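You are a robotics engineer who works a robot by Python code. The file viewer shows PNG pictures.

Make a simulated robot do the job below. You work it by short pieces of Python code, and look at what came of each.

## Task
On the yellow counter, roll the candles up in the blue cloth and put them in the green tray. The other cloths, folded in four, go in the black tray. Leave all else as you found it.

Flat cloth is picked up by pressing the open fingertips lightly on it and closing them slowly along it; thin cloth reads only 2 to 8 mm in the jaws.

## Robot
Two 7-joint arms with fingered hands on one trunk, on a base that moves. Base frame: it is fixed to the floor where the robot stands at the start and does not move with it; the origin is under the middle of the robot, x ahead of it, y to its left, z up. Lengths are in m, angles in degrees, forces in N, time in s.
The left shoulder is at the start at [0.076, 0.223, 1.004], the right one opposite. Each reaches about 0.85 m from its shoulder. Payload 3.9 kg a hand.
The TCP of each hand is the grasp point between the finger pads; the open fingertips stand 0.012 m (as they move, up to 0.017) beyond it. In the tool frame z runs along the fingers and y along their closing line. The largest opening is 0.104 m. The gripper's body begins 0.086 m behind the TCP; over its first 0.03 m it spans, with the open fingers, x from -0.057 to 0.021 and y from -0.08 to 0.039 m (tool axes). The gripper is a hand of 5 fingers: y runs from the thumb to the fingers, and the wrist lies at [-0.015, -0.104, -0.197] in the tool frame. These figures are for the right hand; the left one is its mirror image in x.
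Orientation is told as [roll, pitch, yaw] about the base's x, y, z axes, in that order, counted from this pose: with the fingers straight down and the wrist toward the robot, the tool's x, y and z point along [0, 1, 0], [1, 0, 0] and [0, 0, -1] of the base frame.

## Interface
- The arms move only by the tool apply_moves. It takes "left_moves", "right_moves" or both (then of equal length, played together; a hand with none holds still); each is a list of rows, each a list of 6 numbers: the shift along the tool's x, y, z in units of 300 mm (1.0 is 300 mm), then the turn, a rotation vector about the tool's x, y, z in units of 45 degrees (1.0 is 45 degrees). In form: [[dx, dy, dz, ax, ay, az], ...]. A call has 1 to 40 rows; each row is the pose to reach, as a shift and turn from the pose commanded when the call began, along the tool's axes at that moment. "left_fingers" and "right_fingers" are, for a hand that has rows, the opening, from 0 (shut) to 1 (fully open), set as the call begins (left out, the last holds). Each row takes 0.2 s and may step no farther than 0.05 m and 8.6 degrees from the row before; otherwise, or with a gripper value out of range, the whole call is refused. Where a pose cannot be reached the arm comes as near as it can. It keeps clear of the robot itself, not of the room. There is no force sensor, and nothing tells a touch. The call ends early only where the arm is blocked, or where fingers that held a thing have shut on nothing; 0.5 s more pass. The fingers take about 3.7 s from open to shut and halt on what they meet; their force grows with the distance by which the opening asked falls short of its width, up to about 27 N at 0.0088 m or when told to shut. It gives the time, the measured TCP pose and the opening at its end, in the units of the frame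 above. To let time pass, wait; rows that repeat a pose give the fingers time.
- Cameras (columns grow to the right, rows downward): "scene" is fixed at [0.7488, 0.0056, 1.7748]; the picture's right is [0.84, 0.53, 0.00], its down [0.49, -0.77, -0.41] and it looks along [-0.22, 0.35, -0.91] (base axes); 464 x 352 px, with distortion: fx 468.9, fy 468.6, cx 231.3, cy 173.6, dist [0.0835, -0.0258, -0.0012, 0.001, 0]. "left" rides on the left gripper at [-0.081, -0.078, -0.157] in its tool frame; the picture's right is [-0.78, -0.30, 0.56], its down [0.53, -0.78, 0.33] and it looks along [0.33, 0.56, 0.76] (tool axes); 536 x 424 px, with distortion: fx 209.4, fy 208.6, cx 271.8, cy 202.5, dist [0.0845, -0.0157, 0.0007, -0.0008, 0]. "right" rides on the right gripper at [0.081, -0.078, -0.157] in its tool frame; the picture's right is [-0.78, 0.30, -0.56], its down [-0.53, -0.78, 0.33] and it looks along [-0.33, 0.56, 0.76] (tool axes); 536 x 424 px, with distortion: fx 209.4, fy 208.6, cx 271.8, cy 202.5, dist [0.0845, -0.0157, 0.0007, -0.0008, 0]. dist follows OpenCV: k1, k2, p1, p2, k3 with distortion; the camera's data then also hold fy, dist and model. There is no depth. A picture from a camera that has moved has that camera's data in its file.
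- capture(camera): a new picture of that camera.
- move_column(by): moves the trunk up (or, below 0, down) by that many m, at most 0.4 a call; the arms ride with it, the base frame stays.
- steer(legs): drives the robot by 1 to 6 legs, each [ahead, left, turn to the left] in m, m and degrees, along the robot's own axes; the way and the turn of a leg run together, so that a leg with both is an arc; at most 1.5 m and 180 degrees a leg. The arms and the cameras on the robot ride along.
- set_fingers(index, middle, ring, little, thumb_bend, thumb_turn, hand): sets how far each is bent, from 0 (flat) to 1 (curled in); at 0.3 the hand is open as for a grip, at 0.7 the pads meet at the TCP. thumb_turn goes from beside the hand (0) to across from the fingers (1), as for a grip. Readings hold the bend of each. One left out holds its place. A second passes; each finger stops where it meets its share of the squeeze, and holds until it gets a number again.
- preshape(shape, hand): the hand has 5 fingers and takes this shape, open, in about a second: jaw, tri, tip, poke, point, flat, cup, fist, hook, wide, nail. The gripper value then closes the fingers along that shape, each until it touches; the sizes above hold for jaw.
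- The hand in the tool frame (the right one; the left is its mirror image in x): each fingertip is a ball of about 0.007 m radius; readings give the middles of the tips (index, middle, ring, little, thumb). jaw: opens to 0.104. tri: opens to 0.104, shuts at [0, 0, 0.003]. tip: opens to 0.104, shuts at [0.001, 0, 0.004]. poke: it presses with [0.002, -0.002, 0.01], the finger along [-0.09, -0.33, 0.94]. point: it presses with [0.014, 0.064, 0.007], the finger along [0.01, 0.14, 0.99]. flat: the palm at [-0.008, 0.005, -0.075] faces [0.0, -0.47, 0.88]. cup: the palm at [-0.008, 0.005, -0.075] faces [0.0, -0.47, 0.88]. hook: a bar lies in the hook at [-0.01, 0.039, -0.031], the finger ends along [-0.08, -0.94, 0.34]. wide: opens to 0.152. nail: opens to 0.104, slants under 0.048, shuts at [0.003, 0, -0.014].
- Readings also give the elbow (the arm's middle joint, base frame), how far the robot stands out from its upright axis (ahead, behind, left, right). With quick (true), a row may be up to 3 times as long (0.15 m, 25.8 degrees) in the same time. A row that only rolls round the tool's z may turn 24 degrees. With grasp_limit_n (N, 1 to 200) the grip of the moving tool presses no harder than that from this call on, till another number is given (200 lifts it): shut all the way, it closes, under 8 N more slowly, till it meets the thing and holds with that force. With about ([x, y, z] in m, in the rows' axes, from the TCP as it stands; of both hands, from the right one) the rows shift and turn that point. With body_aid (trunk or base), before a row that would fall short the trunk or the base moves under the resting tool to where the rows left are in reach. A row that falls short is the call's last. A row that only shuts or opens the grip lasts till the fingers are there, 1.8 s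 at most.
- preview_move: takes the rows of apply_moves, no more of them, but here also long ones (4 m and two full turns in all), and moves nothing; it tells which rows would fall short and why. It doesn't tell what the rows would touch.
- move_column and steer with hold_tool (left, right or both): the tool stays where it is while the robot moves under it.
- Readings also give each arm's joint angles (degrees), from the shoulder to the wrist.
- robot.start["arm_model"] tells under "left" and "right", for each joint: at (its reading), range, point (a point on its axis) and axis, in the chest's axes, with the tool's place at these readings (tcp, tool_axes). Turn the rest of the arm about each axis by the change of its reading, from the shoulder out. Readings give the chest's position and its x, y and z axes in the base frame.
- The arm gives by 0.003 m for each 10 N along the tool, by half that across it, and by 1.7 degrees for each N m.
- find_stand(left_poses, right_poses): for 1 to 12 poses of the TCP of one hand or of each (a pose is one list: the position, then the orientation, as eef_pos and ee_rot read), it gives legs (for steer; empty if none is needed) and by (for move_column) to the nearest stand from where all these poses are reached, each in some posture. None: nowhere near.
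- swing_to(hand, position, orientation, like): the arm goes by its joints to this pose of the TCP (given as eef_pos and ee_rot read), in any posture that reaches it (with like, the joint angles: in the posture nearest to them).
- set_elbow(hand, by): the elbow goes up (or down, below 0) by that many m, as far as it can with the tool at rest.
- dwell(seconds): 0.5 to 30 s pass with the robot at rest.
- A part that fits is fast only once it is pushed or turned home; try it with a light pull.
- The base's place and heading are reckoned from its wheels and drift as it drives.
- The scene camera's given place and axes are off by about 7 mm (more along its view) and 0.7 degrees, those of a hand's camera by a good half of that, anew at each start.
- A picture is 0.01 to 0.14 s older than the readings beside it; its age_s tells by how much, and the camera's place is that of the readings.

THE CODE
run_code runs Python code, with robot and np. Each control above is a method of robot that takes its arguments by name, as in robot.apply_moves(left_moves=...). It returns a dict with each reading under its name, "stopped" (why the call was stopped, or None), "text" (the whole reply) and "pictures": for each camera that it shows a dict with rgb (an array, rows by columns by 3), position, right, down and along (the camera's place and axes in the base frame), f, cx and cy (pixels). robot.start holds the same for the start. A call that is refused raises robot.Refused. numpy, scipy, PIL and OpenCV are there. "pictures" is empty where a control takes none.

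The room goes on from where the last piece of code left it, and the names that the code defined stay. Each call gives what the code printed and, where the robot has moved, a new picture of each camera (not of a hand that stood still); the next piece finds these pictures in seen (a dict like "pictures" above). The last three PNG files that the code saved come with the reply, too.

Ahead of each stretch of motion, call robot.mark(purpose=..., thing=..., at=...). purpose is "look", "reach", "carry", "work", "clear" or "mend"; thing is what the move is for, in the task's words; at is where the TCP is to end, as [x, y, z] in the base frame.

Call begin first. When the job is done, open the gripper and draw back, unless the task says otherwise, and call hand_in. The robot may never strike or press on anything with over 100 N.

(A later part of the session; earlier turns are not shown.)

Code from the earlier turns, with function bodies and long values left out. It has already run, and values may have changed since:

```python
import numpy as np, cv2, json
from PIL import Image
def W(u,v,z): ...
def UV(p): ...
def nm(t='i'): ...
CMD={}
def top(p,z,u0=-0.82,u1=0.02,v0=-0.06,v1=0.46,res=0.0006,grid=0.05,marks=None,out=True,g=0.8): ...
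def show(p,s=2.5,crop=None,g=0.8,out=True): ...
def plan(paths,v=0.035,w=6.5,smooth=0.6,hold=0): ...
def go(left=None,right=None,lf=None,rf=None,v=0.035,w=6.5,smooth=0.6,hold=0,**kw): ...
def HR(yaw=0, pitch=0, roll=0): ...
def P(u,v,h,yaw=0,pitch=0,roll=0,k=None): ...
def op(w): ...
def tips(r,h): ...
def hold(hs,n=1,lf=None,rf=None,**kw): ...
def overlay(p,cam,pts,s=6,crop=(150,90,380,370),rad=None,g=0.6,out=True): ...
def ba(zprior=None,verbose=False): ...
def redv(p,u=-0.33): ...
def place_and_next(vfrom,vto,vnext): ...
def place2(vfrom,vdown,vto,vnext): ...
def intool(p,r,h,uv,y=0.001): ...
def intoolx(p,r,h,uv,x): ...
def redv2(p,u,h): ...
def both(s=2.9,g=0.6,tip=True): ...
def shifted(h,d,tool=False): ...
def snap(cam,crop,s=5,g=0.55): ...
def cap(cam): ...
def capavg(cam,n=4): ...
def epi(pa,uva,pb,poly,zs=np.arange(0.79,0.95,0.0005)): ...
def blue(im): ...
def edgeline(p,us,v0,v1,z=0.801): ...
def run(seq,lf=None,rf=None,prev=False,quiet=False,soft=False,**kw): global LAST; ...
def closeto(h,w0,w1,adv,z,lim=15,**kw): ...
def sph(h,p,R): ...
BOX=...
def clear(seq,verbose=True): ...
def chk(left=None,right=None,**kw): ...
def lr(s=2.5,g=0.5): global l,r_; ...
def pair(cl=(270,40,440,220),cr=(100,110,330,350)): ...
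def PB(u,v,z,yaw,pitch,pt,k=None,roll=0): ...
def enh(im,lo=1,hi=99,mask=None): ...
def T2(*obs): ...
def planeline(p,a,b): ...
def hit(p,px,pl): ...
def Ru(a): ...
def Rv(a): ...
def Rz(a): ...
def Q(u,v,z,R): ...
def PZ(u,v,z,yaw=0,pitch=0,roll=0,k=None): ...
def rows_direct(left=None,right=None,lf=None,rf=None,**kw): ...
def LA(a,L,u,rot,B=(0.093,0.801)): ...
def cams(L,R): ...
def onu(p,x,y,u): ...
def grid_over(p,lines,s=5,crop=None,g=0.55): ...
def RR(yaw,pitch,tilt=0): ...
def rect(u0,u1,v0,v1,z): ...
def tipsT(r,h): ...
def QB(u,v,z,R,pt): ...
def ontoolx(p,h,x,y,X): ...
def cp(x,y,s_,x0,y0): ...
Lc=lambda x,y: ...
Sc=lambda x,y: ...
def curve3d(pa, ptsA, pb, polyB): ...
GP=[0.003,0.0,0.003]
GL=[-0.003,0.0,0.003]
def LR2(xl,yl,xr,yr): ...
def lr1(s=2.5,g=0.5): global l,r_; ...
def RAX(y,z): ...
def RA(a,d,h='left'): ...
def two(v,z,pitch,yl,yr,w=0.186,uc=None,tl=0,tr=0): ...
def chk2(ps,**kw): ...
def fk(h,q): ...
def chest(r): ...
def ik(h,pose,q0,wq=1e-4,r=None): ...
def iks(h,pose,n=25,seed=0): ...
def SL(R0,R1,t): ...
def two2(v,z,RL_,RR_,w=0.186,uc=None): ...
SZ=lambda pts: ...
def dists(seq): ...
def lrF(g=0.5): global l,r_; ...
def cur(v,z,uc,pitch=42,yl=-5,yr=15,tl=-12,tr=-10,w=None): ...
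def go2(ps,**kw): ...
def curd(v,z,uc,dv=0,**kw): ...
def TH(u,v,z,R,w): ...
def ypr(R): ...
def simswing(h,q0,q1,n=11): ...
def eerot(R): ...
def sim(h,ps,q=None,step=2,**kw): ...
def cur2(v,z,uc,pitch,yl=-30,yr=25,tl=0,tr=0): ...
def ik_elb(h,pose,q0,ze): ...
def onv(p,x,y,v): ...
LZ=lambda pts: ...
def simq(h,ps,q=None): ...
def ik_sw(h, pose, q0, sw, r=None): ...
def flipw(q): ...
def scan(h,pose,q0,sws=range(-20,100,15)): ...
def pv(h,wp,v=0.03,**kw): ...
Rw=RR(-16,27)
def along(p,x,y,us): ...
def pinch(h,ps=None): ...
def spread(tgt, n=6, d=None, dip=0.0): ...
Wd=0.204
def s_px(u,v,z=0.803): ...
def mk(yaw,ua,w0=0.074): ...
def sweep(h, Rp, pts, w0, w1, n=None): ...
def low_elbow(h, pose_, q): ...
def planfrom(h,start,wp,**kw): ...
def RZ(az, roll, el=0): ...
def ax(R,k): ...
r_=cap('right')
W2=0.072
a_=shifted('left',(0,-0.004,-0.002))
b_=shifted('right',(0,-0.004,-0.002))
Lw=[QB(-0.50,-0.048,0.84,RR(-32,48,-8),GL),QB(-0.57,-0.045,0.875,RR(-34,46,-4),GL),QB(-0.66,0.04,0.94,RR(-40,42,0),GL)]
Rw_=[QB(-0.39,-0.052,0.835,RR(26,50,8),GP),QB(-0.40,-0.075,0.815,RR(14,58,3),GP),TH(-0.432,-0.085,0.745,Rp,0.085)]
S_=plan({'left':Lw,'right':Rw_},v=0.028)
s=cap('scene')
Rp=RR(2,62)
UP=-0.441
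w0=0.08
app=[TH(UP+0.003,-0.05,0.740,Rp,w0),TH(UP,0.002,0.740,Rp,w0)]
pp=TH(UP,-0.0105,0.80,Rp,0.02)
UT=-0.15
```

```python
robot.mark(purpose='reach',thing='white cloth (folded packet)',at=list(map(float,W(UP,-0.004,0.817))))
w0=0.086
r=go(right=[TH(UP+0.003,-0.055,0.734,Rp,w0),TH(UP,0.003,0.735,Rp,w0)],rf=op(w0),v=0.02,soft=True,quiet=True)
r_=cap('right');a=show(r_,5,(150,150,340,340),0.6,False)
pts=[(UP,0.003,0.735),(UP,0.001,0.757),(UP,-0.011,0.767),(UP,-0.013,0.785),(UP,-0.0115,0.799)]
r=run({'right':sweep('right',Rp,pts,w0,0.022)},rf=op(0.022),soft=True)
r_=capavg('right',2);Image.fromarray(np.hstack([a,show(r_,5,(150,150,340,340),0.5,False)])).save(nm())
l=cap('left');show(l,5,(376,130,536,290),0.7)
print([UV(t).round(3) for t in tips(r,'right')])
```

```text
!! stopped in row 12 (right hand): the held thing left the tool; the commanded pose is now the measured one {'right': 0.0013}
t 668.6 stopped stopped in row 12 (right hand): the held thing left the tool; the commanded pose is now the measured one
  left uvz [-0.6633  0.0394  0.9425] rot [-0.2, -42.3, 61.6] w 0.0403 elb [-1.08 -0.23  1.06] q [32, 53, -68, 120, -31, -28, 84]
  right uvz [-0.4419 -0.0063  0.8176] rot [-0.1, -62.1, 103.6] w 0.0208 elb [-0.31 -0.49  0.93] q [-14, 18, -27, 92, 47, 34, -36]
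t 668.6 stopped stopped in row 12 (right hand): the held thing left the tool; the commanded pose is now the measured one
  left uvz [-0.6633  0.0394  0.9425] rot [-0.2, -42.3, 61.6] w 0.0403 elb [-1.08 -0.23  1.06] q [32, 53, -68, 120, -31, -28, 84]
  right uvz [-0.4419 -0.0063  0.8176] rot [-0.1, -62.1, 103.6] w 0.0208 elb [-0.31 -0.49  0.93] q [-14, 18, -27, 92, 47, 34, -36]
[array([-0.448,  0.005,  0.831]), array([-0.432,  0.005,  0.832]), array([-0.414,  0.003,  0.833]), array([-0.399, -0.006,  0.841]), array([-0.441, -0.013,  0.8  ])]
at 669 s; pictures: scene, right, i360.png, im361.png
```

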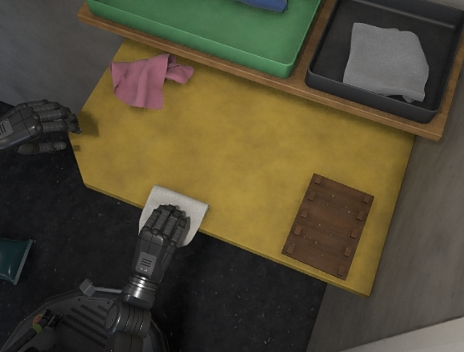

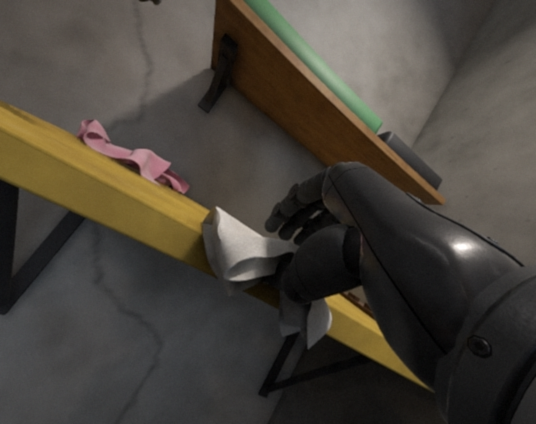

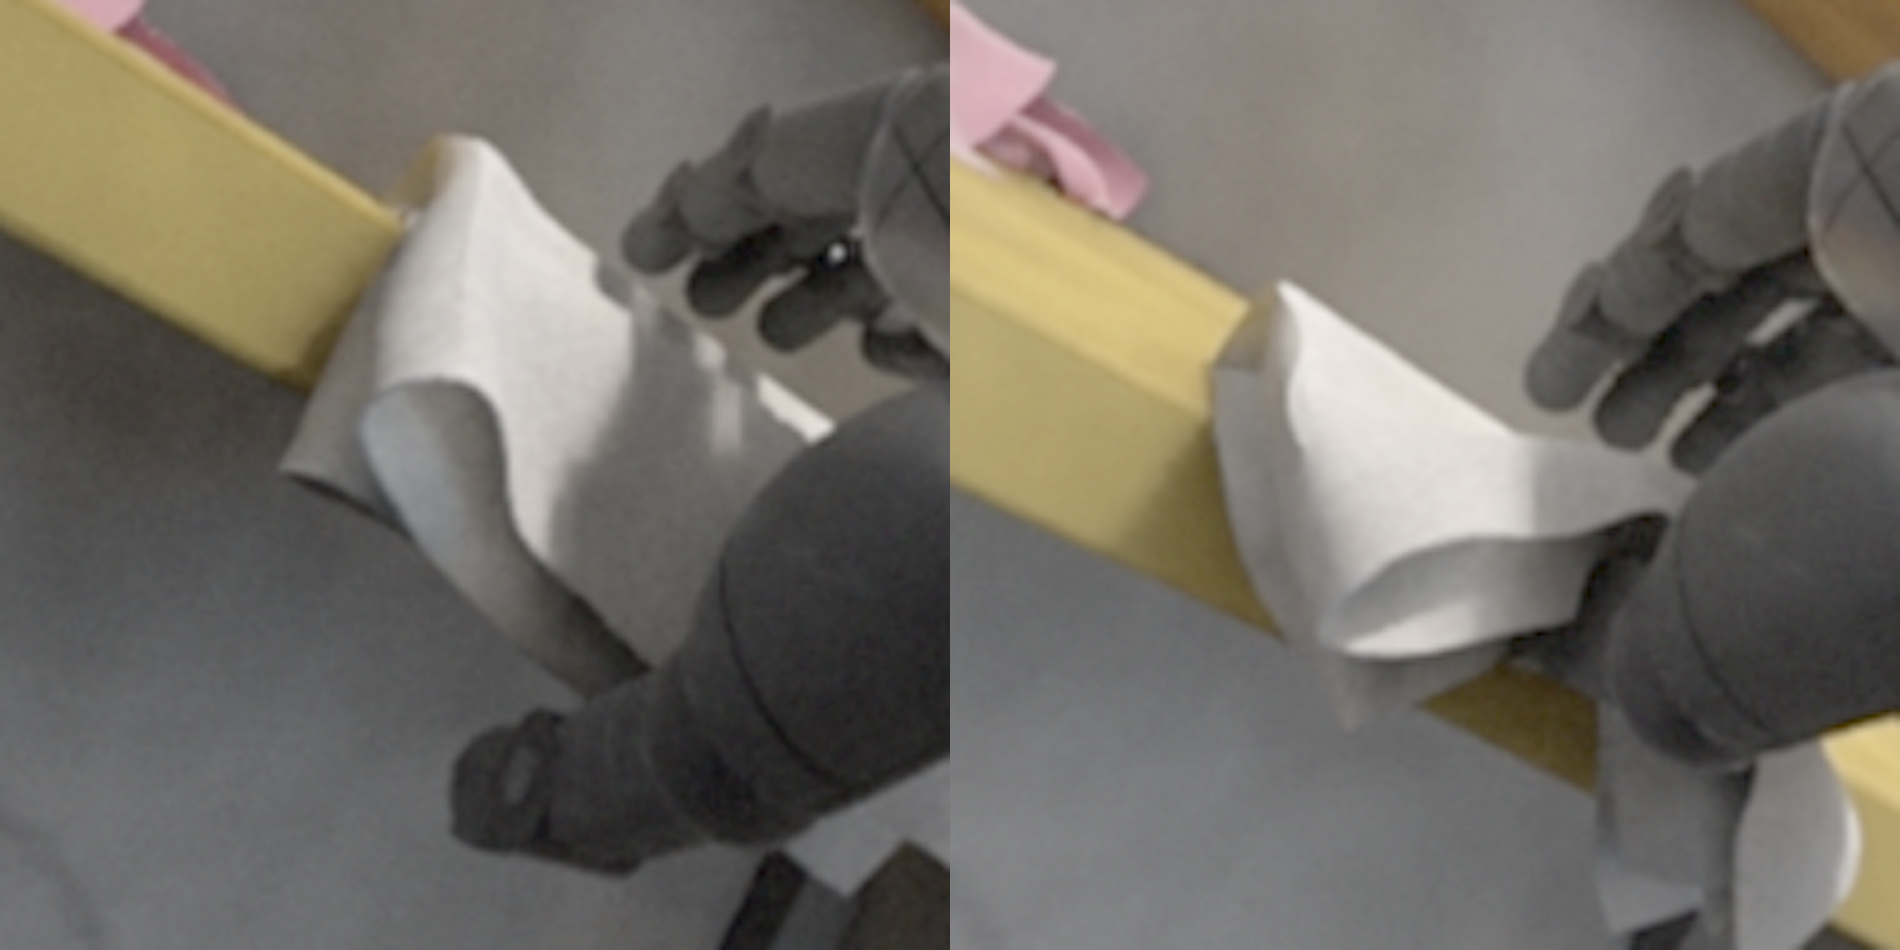

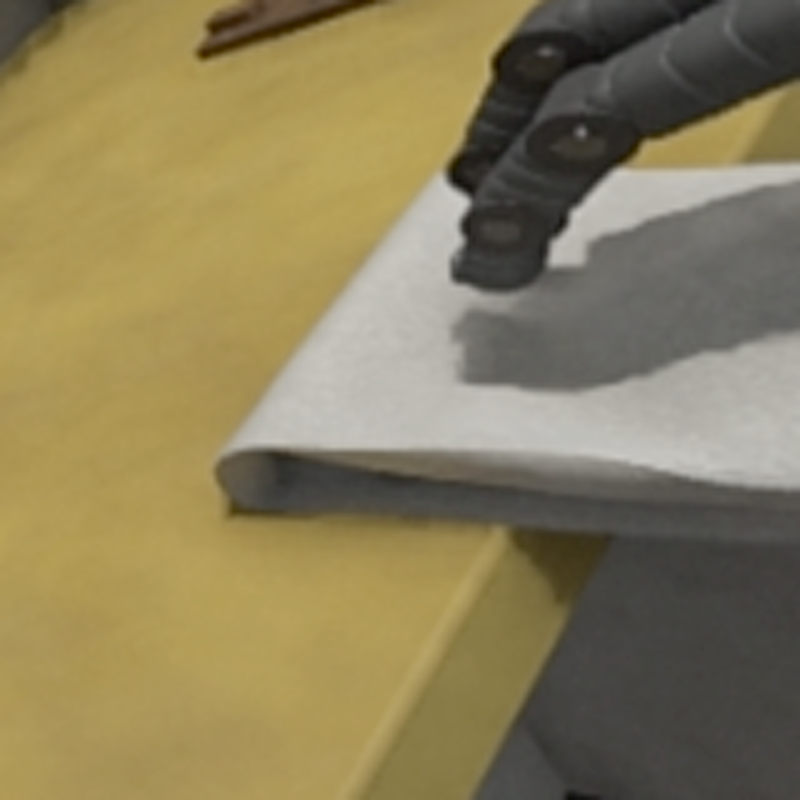

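```python
s=cap('scene');top(s,0.81,u0=-0.58,u1=-0.30,v0=-0.10,v1=0.12,res=0.0004)
RLp=RR(-52,30)
Lw=[TH(-0.55,0.03,0.87,RLp,0.04),TH(-0.486,0.027,0.835,RLp,0.04),TH(-0.484,0.026,0.811,RLp,0.04)]
S_=plan({'left':Lw},v=0.025);clear(S_)
o=simq('left',S_['left']);print(round(max(x[1] for x in o),4),o[-1][0].round().astype(int),o[-1][2].round(2),[int(x[0][5]) for x in o],pv('left',Lw))
```

```text
clear {('left', 'counter'): (0.027, 10, 9), 'hands': (0.034, 10, (3, 7))}
0.0 [ 46  18 -87  87 -14 -26  70] [-0.91 -0.14  1.02] [-28, -28, -29, -29, -29, -29, -28, -29, -28, -27, -26] (10, 'every row is in reach\nleft ')
at 669 s; pictures: scene, top362.png
```

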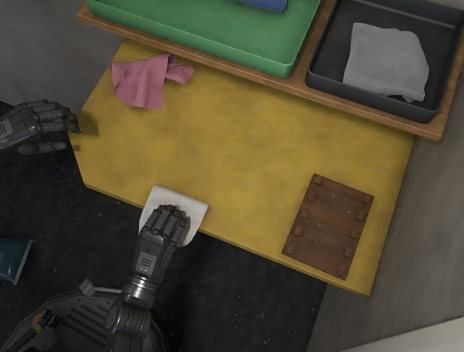

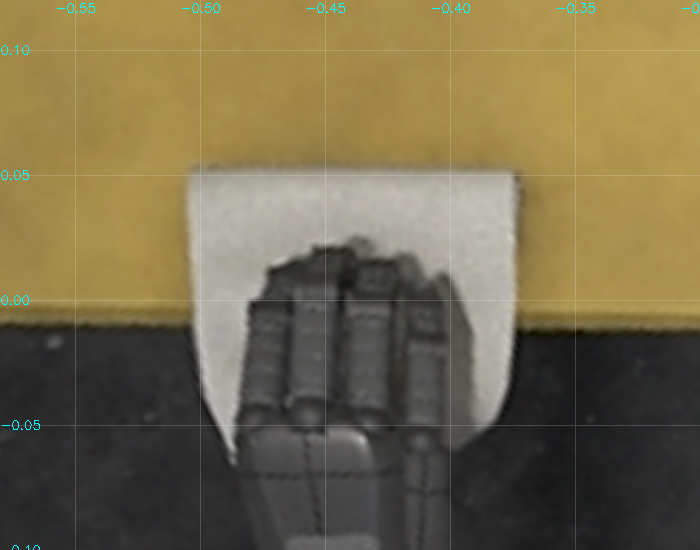

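```python
robot.mark(purpose='mend',thing='white cloth (pin it while the grip is made shallower)',at=list(map(float,W(-0.455,0.045,0.825))))
Lw=[TH(-0.54,0.04,0.87,RLp,0.04),TH(-0.476,0.035,0.838,RLp,0.04),TH(-0.473,0.034,0.8105,RLp,0.04)]
clear(plan({'left':Lw},v=0.025))
r=go(left=Lw,v=0.025,soft=True)
print([UV(t).round(3) for t in tips(r,'left')])
r=go(right=[TH(UP,-0.045,0.799,Rp,0.021)],v=0.01,soft=True)
r_=capavg('right',2);show(r_,6,(150,150,340,340),0.5)
l=cap('left');show(l,5,(220,130,460,330),0.7)
s=cap('scene');top(s,0.81,u0=-0.58,u1=-0.30,v0=-0.10,v1=0.12,res=0.0004)
```

```text
clear {('left', 'counter'): (0.026, 11, 9), 'hands': (0.03, 11, (9, 7))}
t 672.3 stopped None
  left uvz [-0.4541  0.0476  0.8284] rot [-0.1, -30.3, 49.6] w 0.0403 elb [-0.9  -0.14  1.02] q [46, 16, -86, 85, -13, -26, 69]
  right uvz [-0.441  -0.006   0.8172] rot [0.1, -62.1, 103.4] w 0.0232 elb [-0.31 -0.49  0.93] q [-14, 18, -27, 92, 47, 34, -36]
[array([-0.43 ,  0.058,  0.838]), array([-0.441,  0.072,  0.839]), array([-0.451,  0.084,  0.843]), array([-0.466,  0.093,  0.853]), array([-0.472,  0.033,  0.812])]
t 674.1 stopped None
  left uvz [-0.454   0.0475  0.8286] rot [0.0, -30.3, 49.6] w 0.0403 elb [-0.9  -0.14  1.02] q [46, 16, -86, 85, -13, -26, 69]
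  right uvz [-0.4405 -0.0387  0.8165] rot [0.0, -62.0, 103.5] w 0.0232 elb [-0.31 -0.52  0.94] q [-19, 20, -27, 96, 46, 36, -36]
at 674 s; pictures: scene, right, left, im363.png, im364.png, top365.png
```

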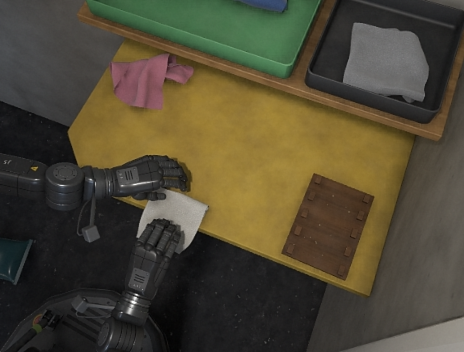

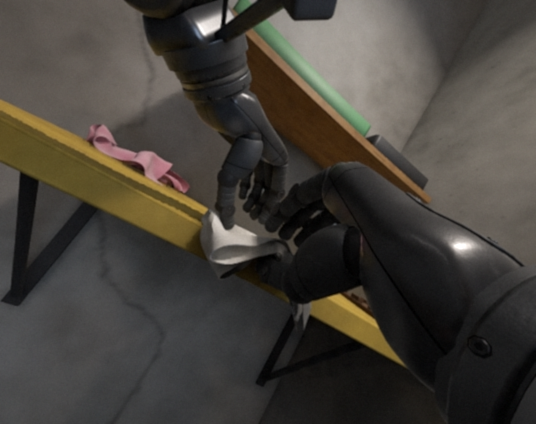

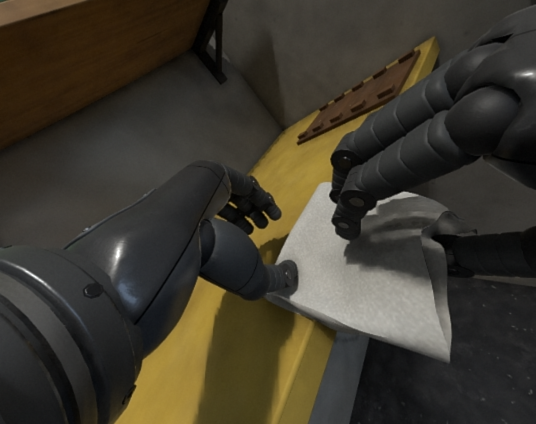

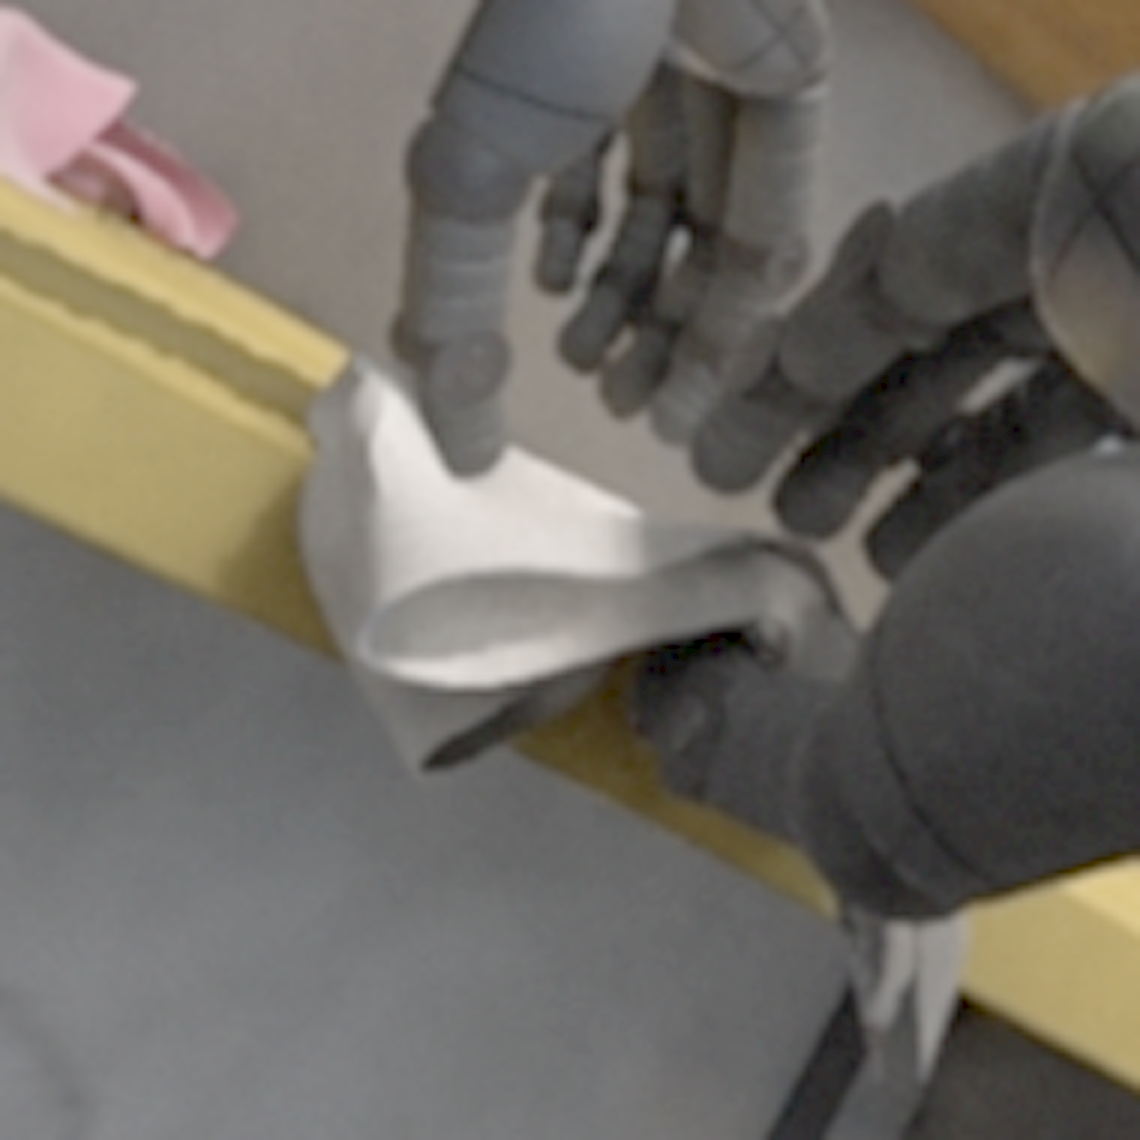

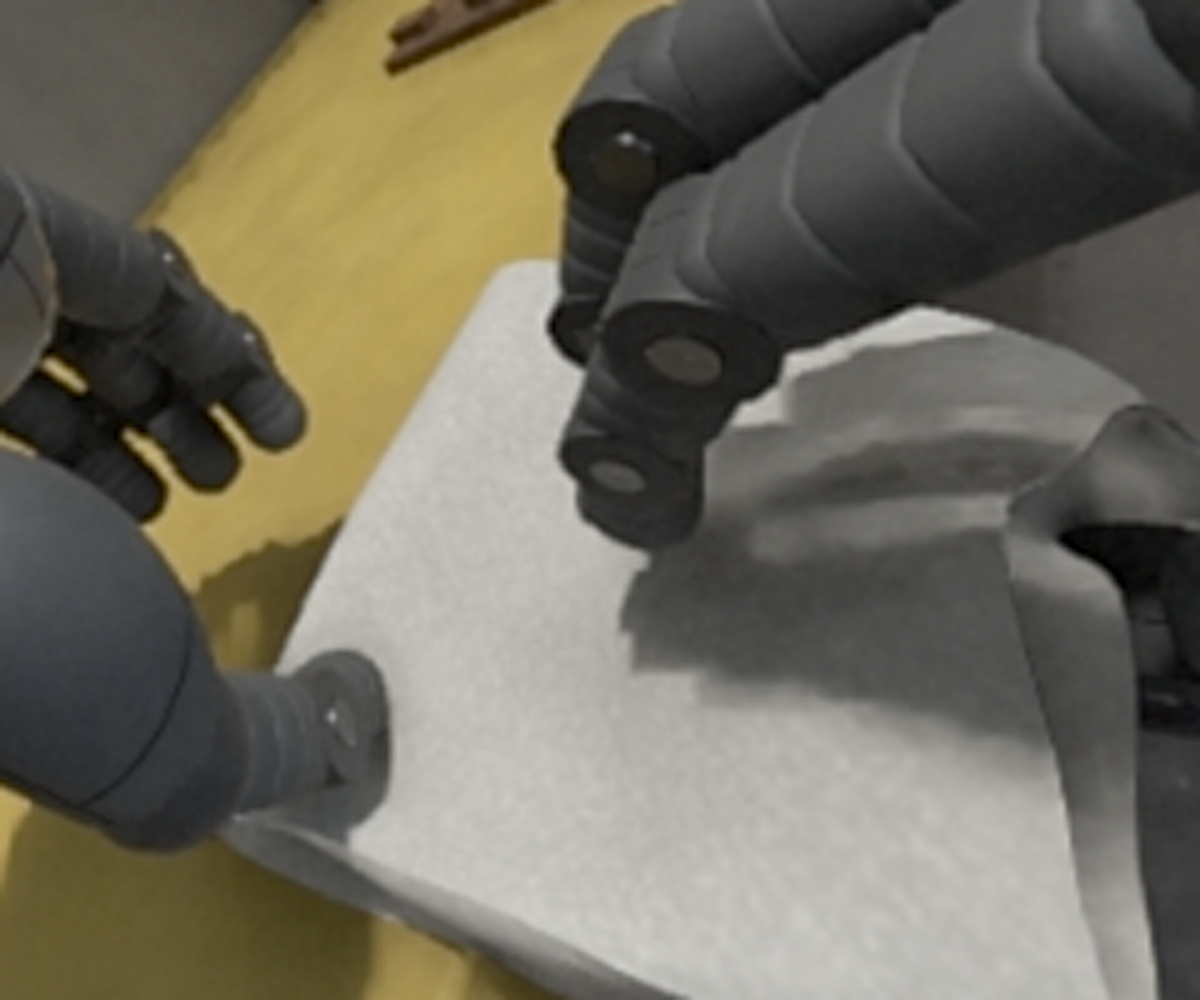

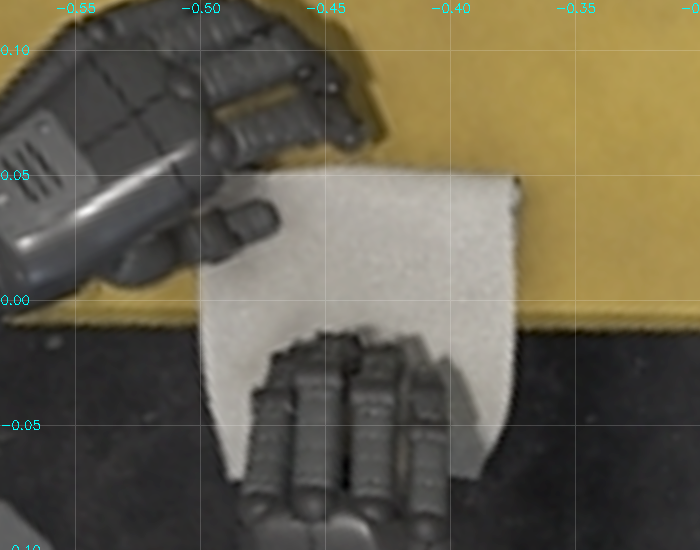

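```python
import inspect
print(CMD.keys())
for h in ['left','right']:
    print(h, UV(CMD[h][0]))
```

```text
dict_keys(['left', 'right'])
left [-0.4551  0.048   0.8271]
right [-0.4412 -0.039   0.8167]
at 674 s; pictures: none, as the robot has not moved
```

```python
lr()
s=capavg('scene',2); show(s,2.5)
print(GP,GL,Wd,W2,UP)
```

```text
[0.003, 0.0, 0.003] [-0.003, 0.0, 0.003] 0.204 0.072 -0.441
at 674 s; pictures: i366.png, im367.png
```

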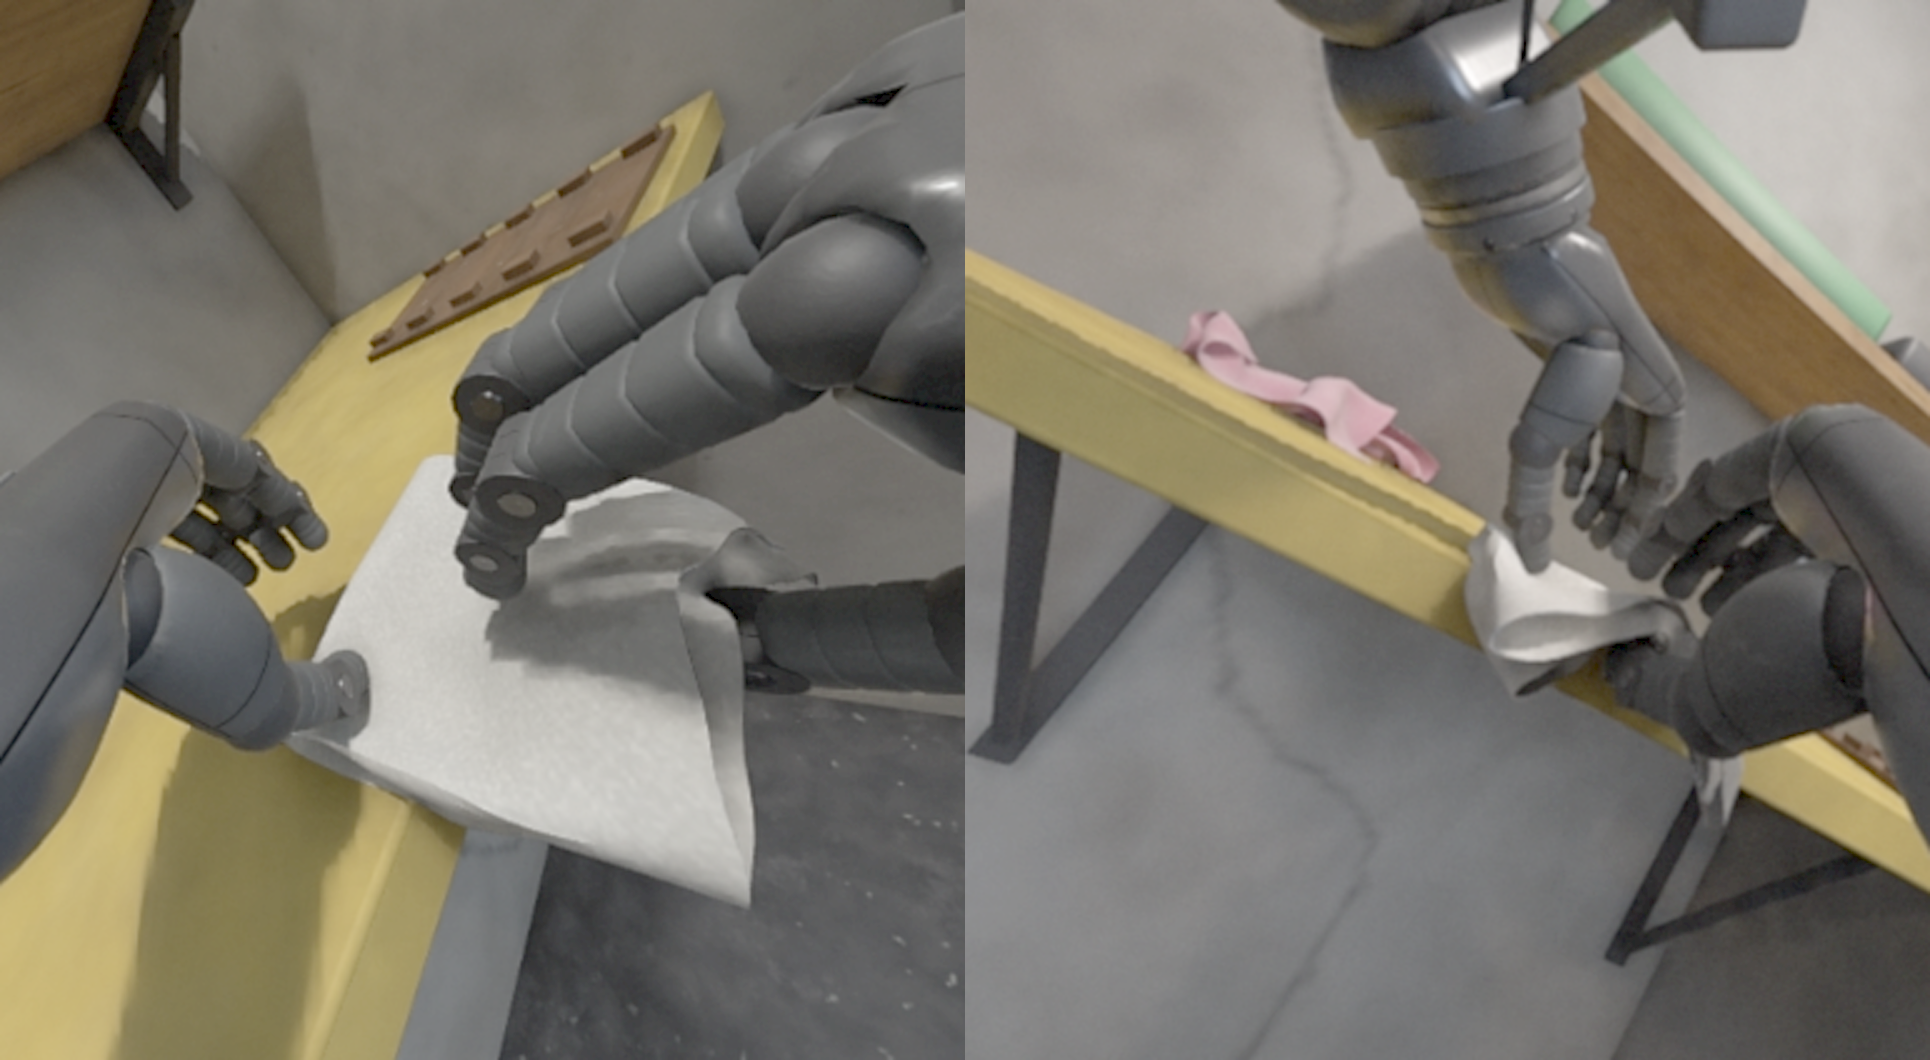

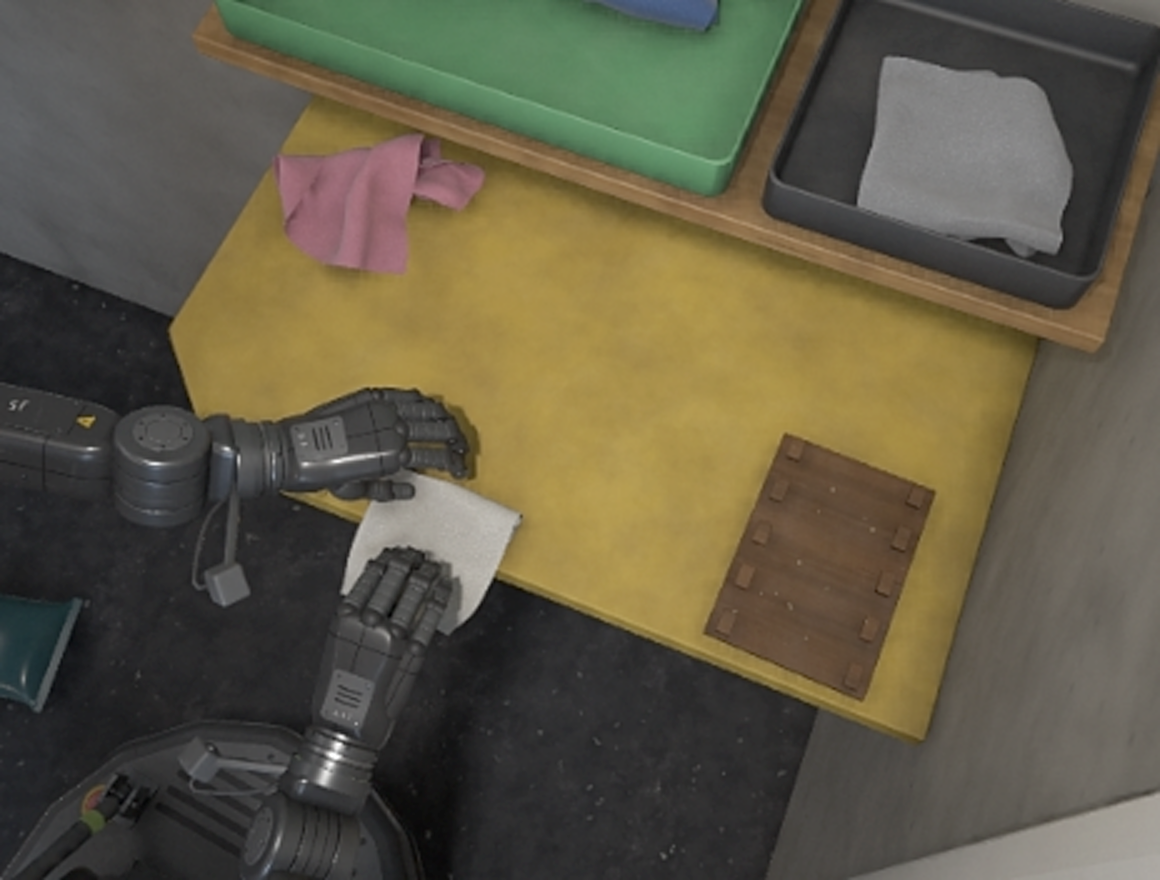

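```python
robot.mark(purpose='reach',thing='white cloth',at=list(map(float,CMD['right'][0])))
hold(['right'],5,rf=0,soft=True,grasp_limit_n=8)
lr()
Lw=[shifted('left',(-0.012,0,0.025)),Q(-0.56,0.08,0.885,-30,36),Q(-0.63,0.15,0.89,-12,42)]
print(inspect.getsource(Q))
Rw=[QB(UP,-0.03,0.822,RR(2,62),GP),QB(UP,0.012,0.865,RR(6,62),GP),QB(-0.42,0.05,1.0,RR(12,52),GP)]
chk(Lw,Rw)
```

```text
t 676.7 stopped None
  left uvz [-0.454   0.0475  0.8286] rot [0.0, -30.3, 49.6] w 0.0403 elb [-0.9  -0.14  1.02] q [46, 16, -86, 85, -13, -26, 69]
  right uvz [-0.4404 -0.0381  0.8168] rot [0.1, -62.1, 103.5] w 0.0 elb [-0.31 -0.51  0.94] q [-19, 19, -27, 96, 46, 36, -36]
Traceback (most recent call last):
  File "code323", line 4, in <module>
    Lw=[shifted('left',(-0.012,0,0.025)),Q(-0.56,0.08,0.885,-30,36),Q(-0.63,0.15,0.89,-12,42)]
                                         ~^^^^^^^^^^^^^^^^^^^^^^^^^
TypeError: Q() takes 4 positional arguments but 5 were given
at 677 s; pictures: scene, right, i368.png
```

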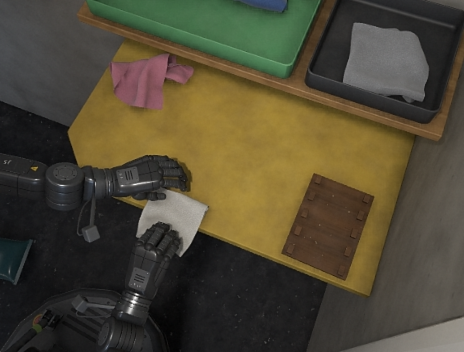

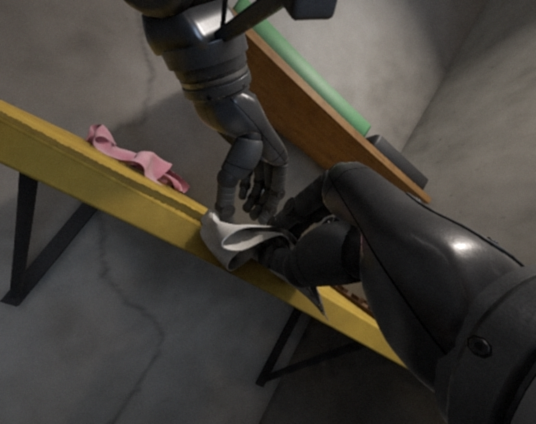

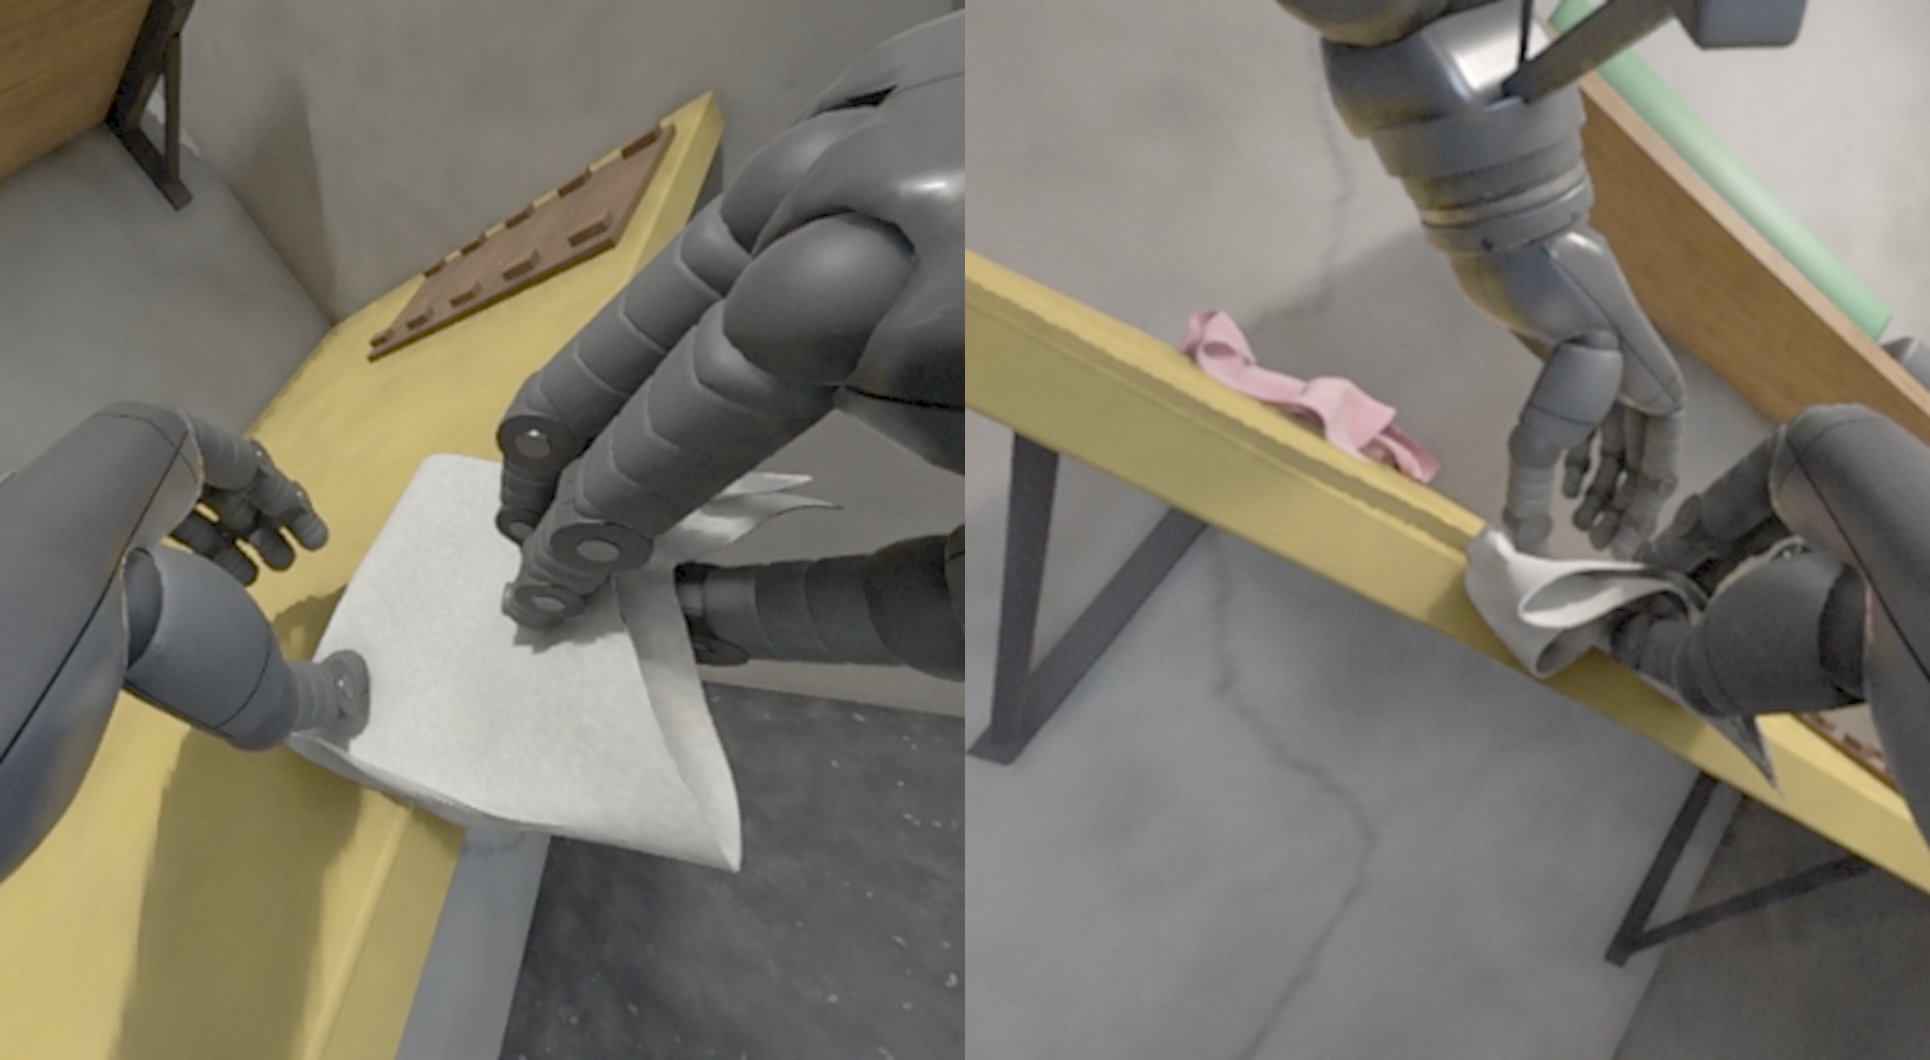

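```python
Lw=[shifted('left',(-0.015,0,0.028)),Q(-0.56,0.07,0.885,RR(-45,36)),Q(-0.60,0.09,0.90,RR(-40,42))]
Rw=[QB(UP,-0.034,0.822,RR(2,62),GP),QB(UP,0.005,0.86,RR(6,62),GP),QB(-0.42,0.04,0.97,RR(10,54),GP)]
chk(Lw,Rw)
print(BOX)
```

```text
clear {}
10 rows every row is in reach
left 
{'shelf': ([-0.667, 0.187, 1.113], [-0.025, 0.41, 1.131]), 'brR': ([-0.083, 0.33, 1.03], [-0.05, 0.41, 1.113]), 'brR2': ([-0.083, 0.23, 1.095], [-0.05, 0.41, 1.113]), 'brL': ([-0.66, 0.33, 1.03], [-0.625, 0.41, 1.113]), 'brL2': ([-0.66, 0.23, 1.095], [-0.625, 0.41, 1.113]), 'back': ([-3, 0.407, 0], [1, 1, 3]), 'wall': ([0, -2, 0], [1, 1, 3]), 'counter': ([-0.752, 0, 0.775], [0, 0.41, 0.8]), 'trayfront': ([-0.65, 0.2, 1.131], [-0.03, 0.21, 1.17])}
at 677 s; pictures: scene
```

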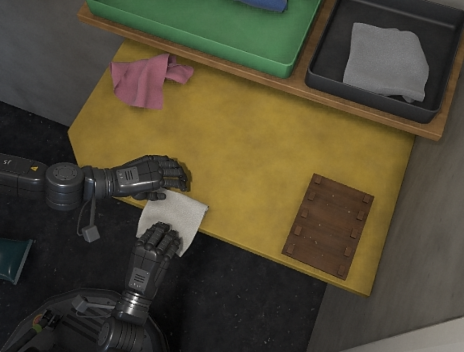

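```python
robot.mark(purpose='carry',thing='white cloth, folded in four',at=list(map(float,W(-0.13,0.265,1.18))))
go(Lw,Rw,soft=True,v=0.028)
lr()
```

```text
t 680.0 stopped None
  left uvz [-0.5994  0.0887  0.9006] rot [-0.2, -42.1, 61.5] w 0.0403 elb [-1.01 -0.2   1.02] q [34, 37, -68, 103, -31, -25, 80]
  right uvz [-0.4169  0.0385  0.9722] rot [-0.2, -54.1, 111.6] w 0.0 elb [-0.39 -0.47  0.92] q [-11, 2, 1, 122, 43, -25, -38]
at 680 s; pictures: scene, right, left, i369.png
```

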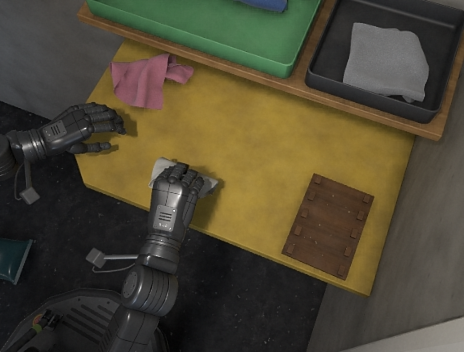

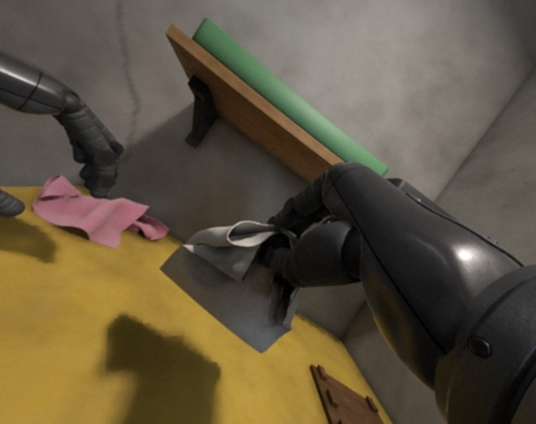

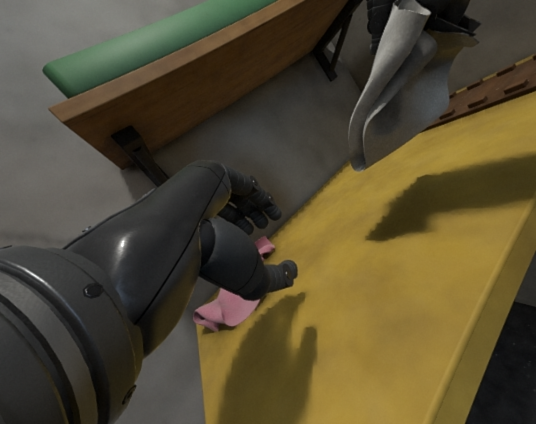

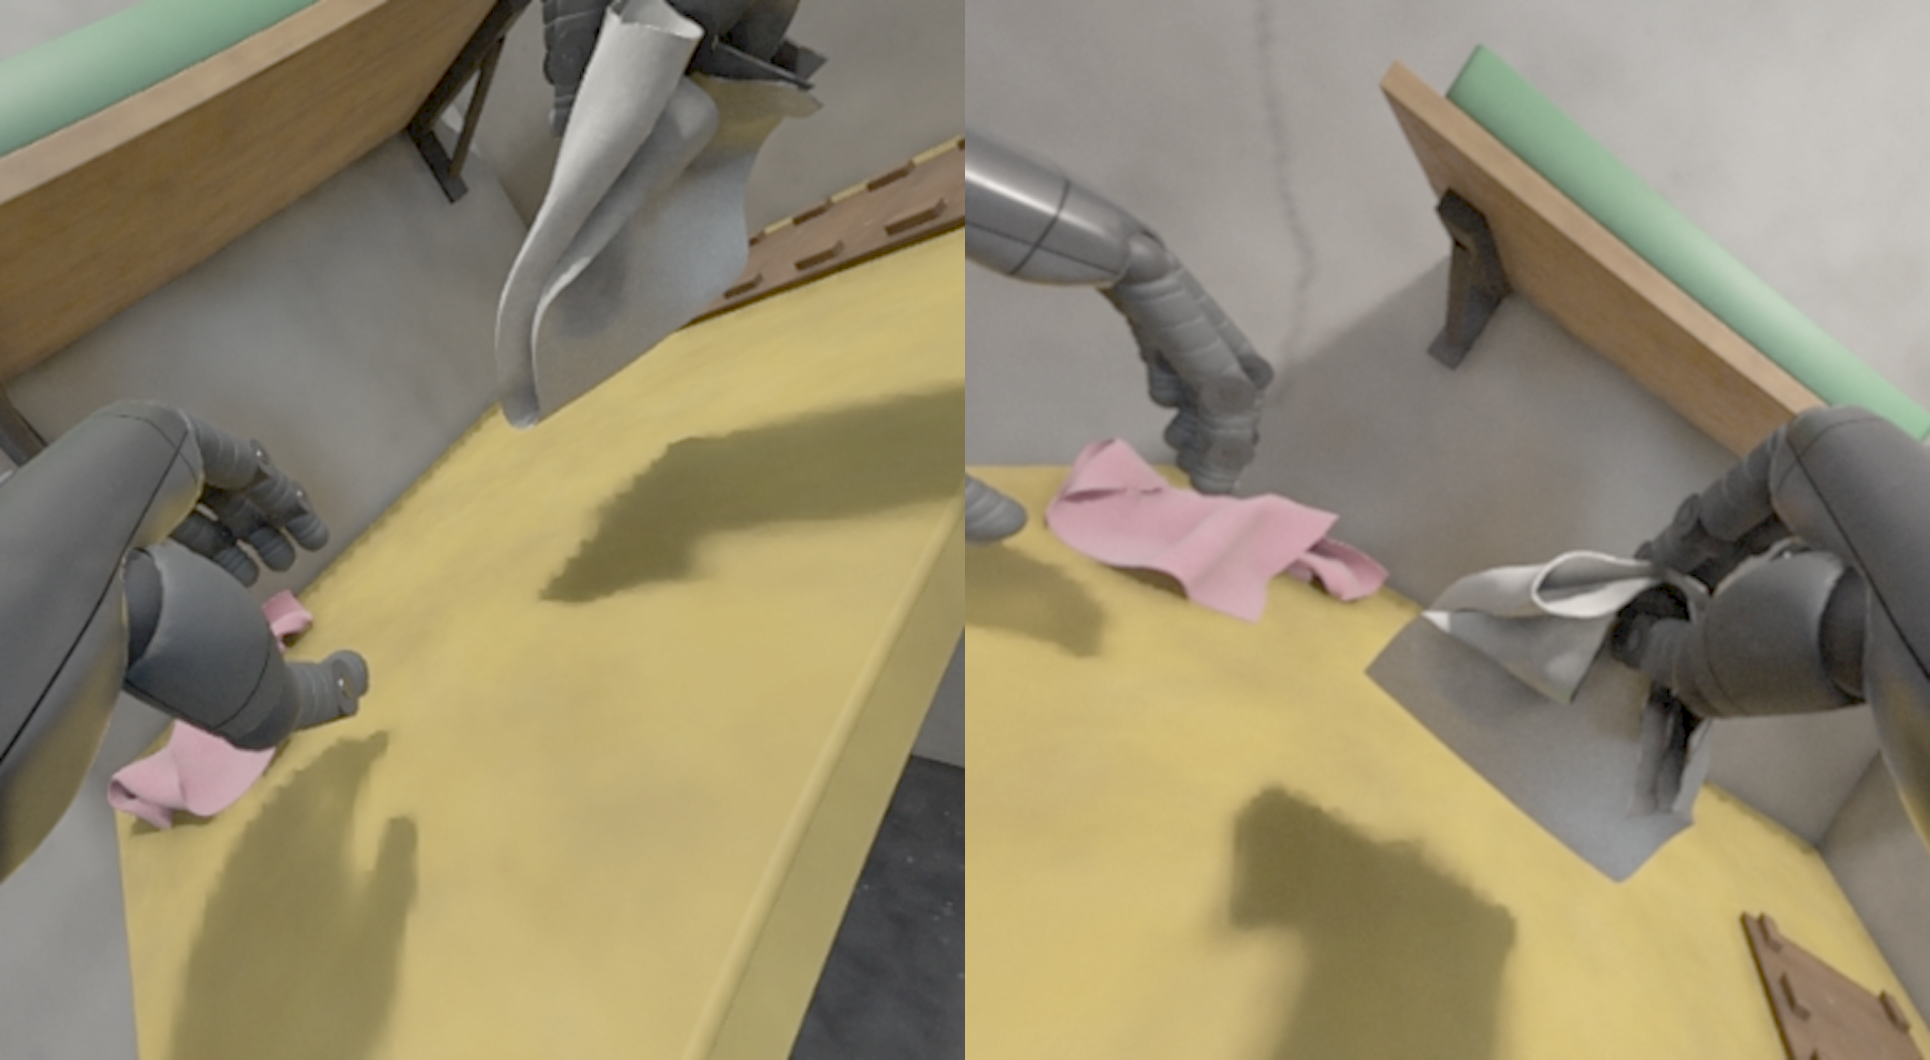

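```python
pkL1,pkR1=l,r_
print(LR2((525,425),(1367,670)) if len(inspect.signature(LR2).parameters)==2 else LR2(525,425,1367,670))
print(pinch('right'))
UT=-0.145
Rc=[QB(-0.39,0.055,1.07,RR(11,50),GP),QB(-0.32,0.08,1.20,RR(10,46),GP),QB(-0.22,0.135,1.315,RR(3,42),GP),QB(UT,0.24,1.32,RR(-2,38),GP),QB(UT,0.32,1.295,RR(-2,36),GP)]
print(pv('right',Rc)); clear(plan({'right':Rc}))
sq=plan({'right':Rc})['right']
for (q,e,el) in simq('right',sq[::2]): print(np.round(q).astype(int).tolist(),np.round(e,4),np.round(UV(el),2))
```

```text
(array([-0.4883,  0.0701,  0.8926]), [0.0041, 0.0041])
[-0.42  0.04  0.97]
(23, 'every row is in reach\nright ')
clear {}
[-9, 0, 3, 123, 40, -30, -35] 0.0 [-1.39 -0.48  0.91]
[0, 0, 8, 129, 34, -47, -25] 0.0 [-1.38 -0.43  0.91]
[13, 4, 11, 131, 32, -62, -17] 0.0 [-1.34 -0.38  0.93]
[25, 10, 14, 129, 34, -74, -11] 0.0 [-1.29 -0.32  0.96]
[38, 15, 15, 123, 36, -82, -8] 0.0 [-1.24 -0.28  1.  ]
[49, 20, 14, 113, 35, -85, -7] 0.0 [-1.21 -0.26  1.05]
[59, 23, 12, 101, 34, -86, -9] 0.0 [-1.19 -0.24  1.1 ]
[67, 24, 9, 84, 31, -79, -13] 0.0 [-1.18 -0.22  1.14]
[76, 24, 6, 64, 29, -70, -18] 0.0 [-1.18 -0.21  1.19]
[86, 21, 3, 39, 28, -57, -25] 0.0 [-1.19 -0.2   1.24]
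at 680 s; pictures: scene
```

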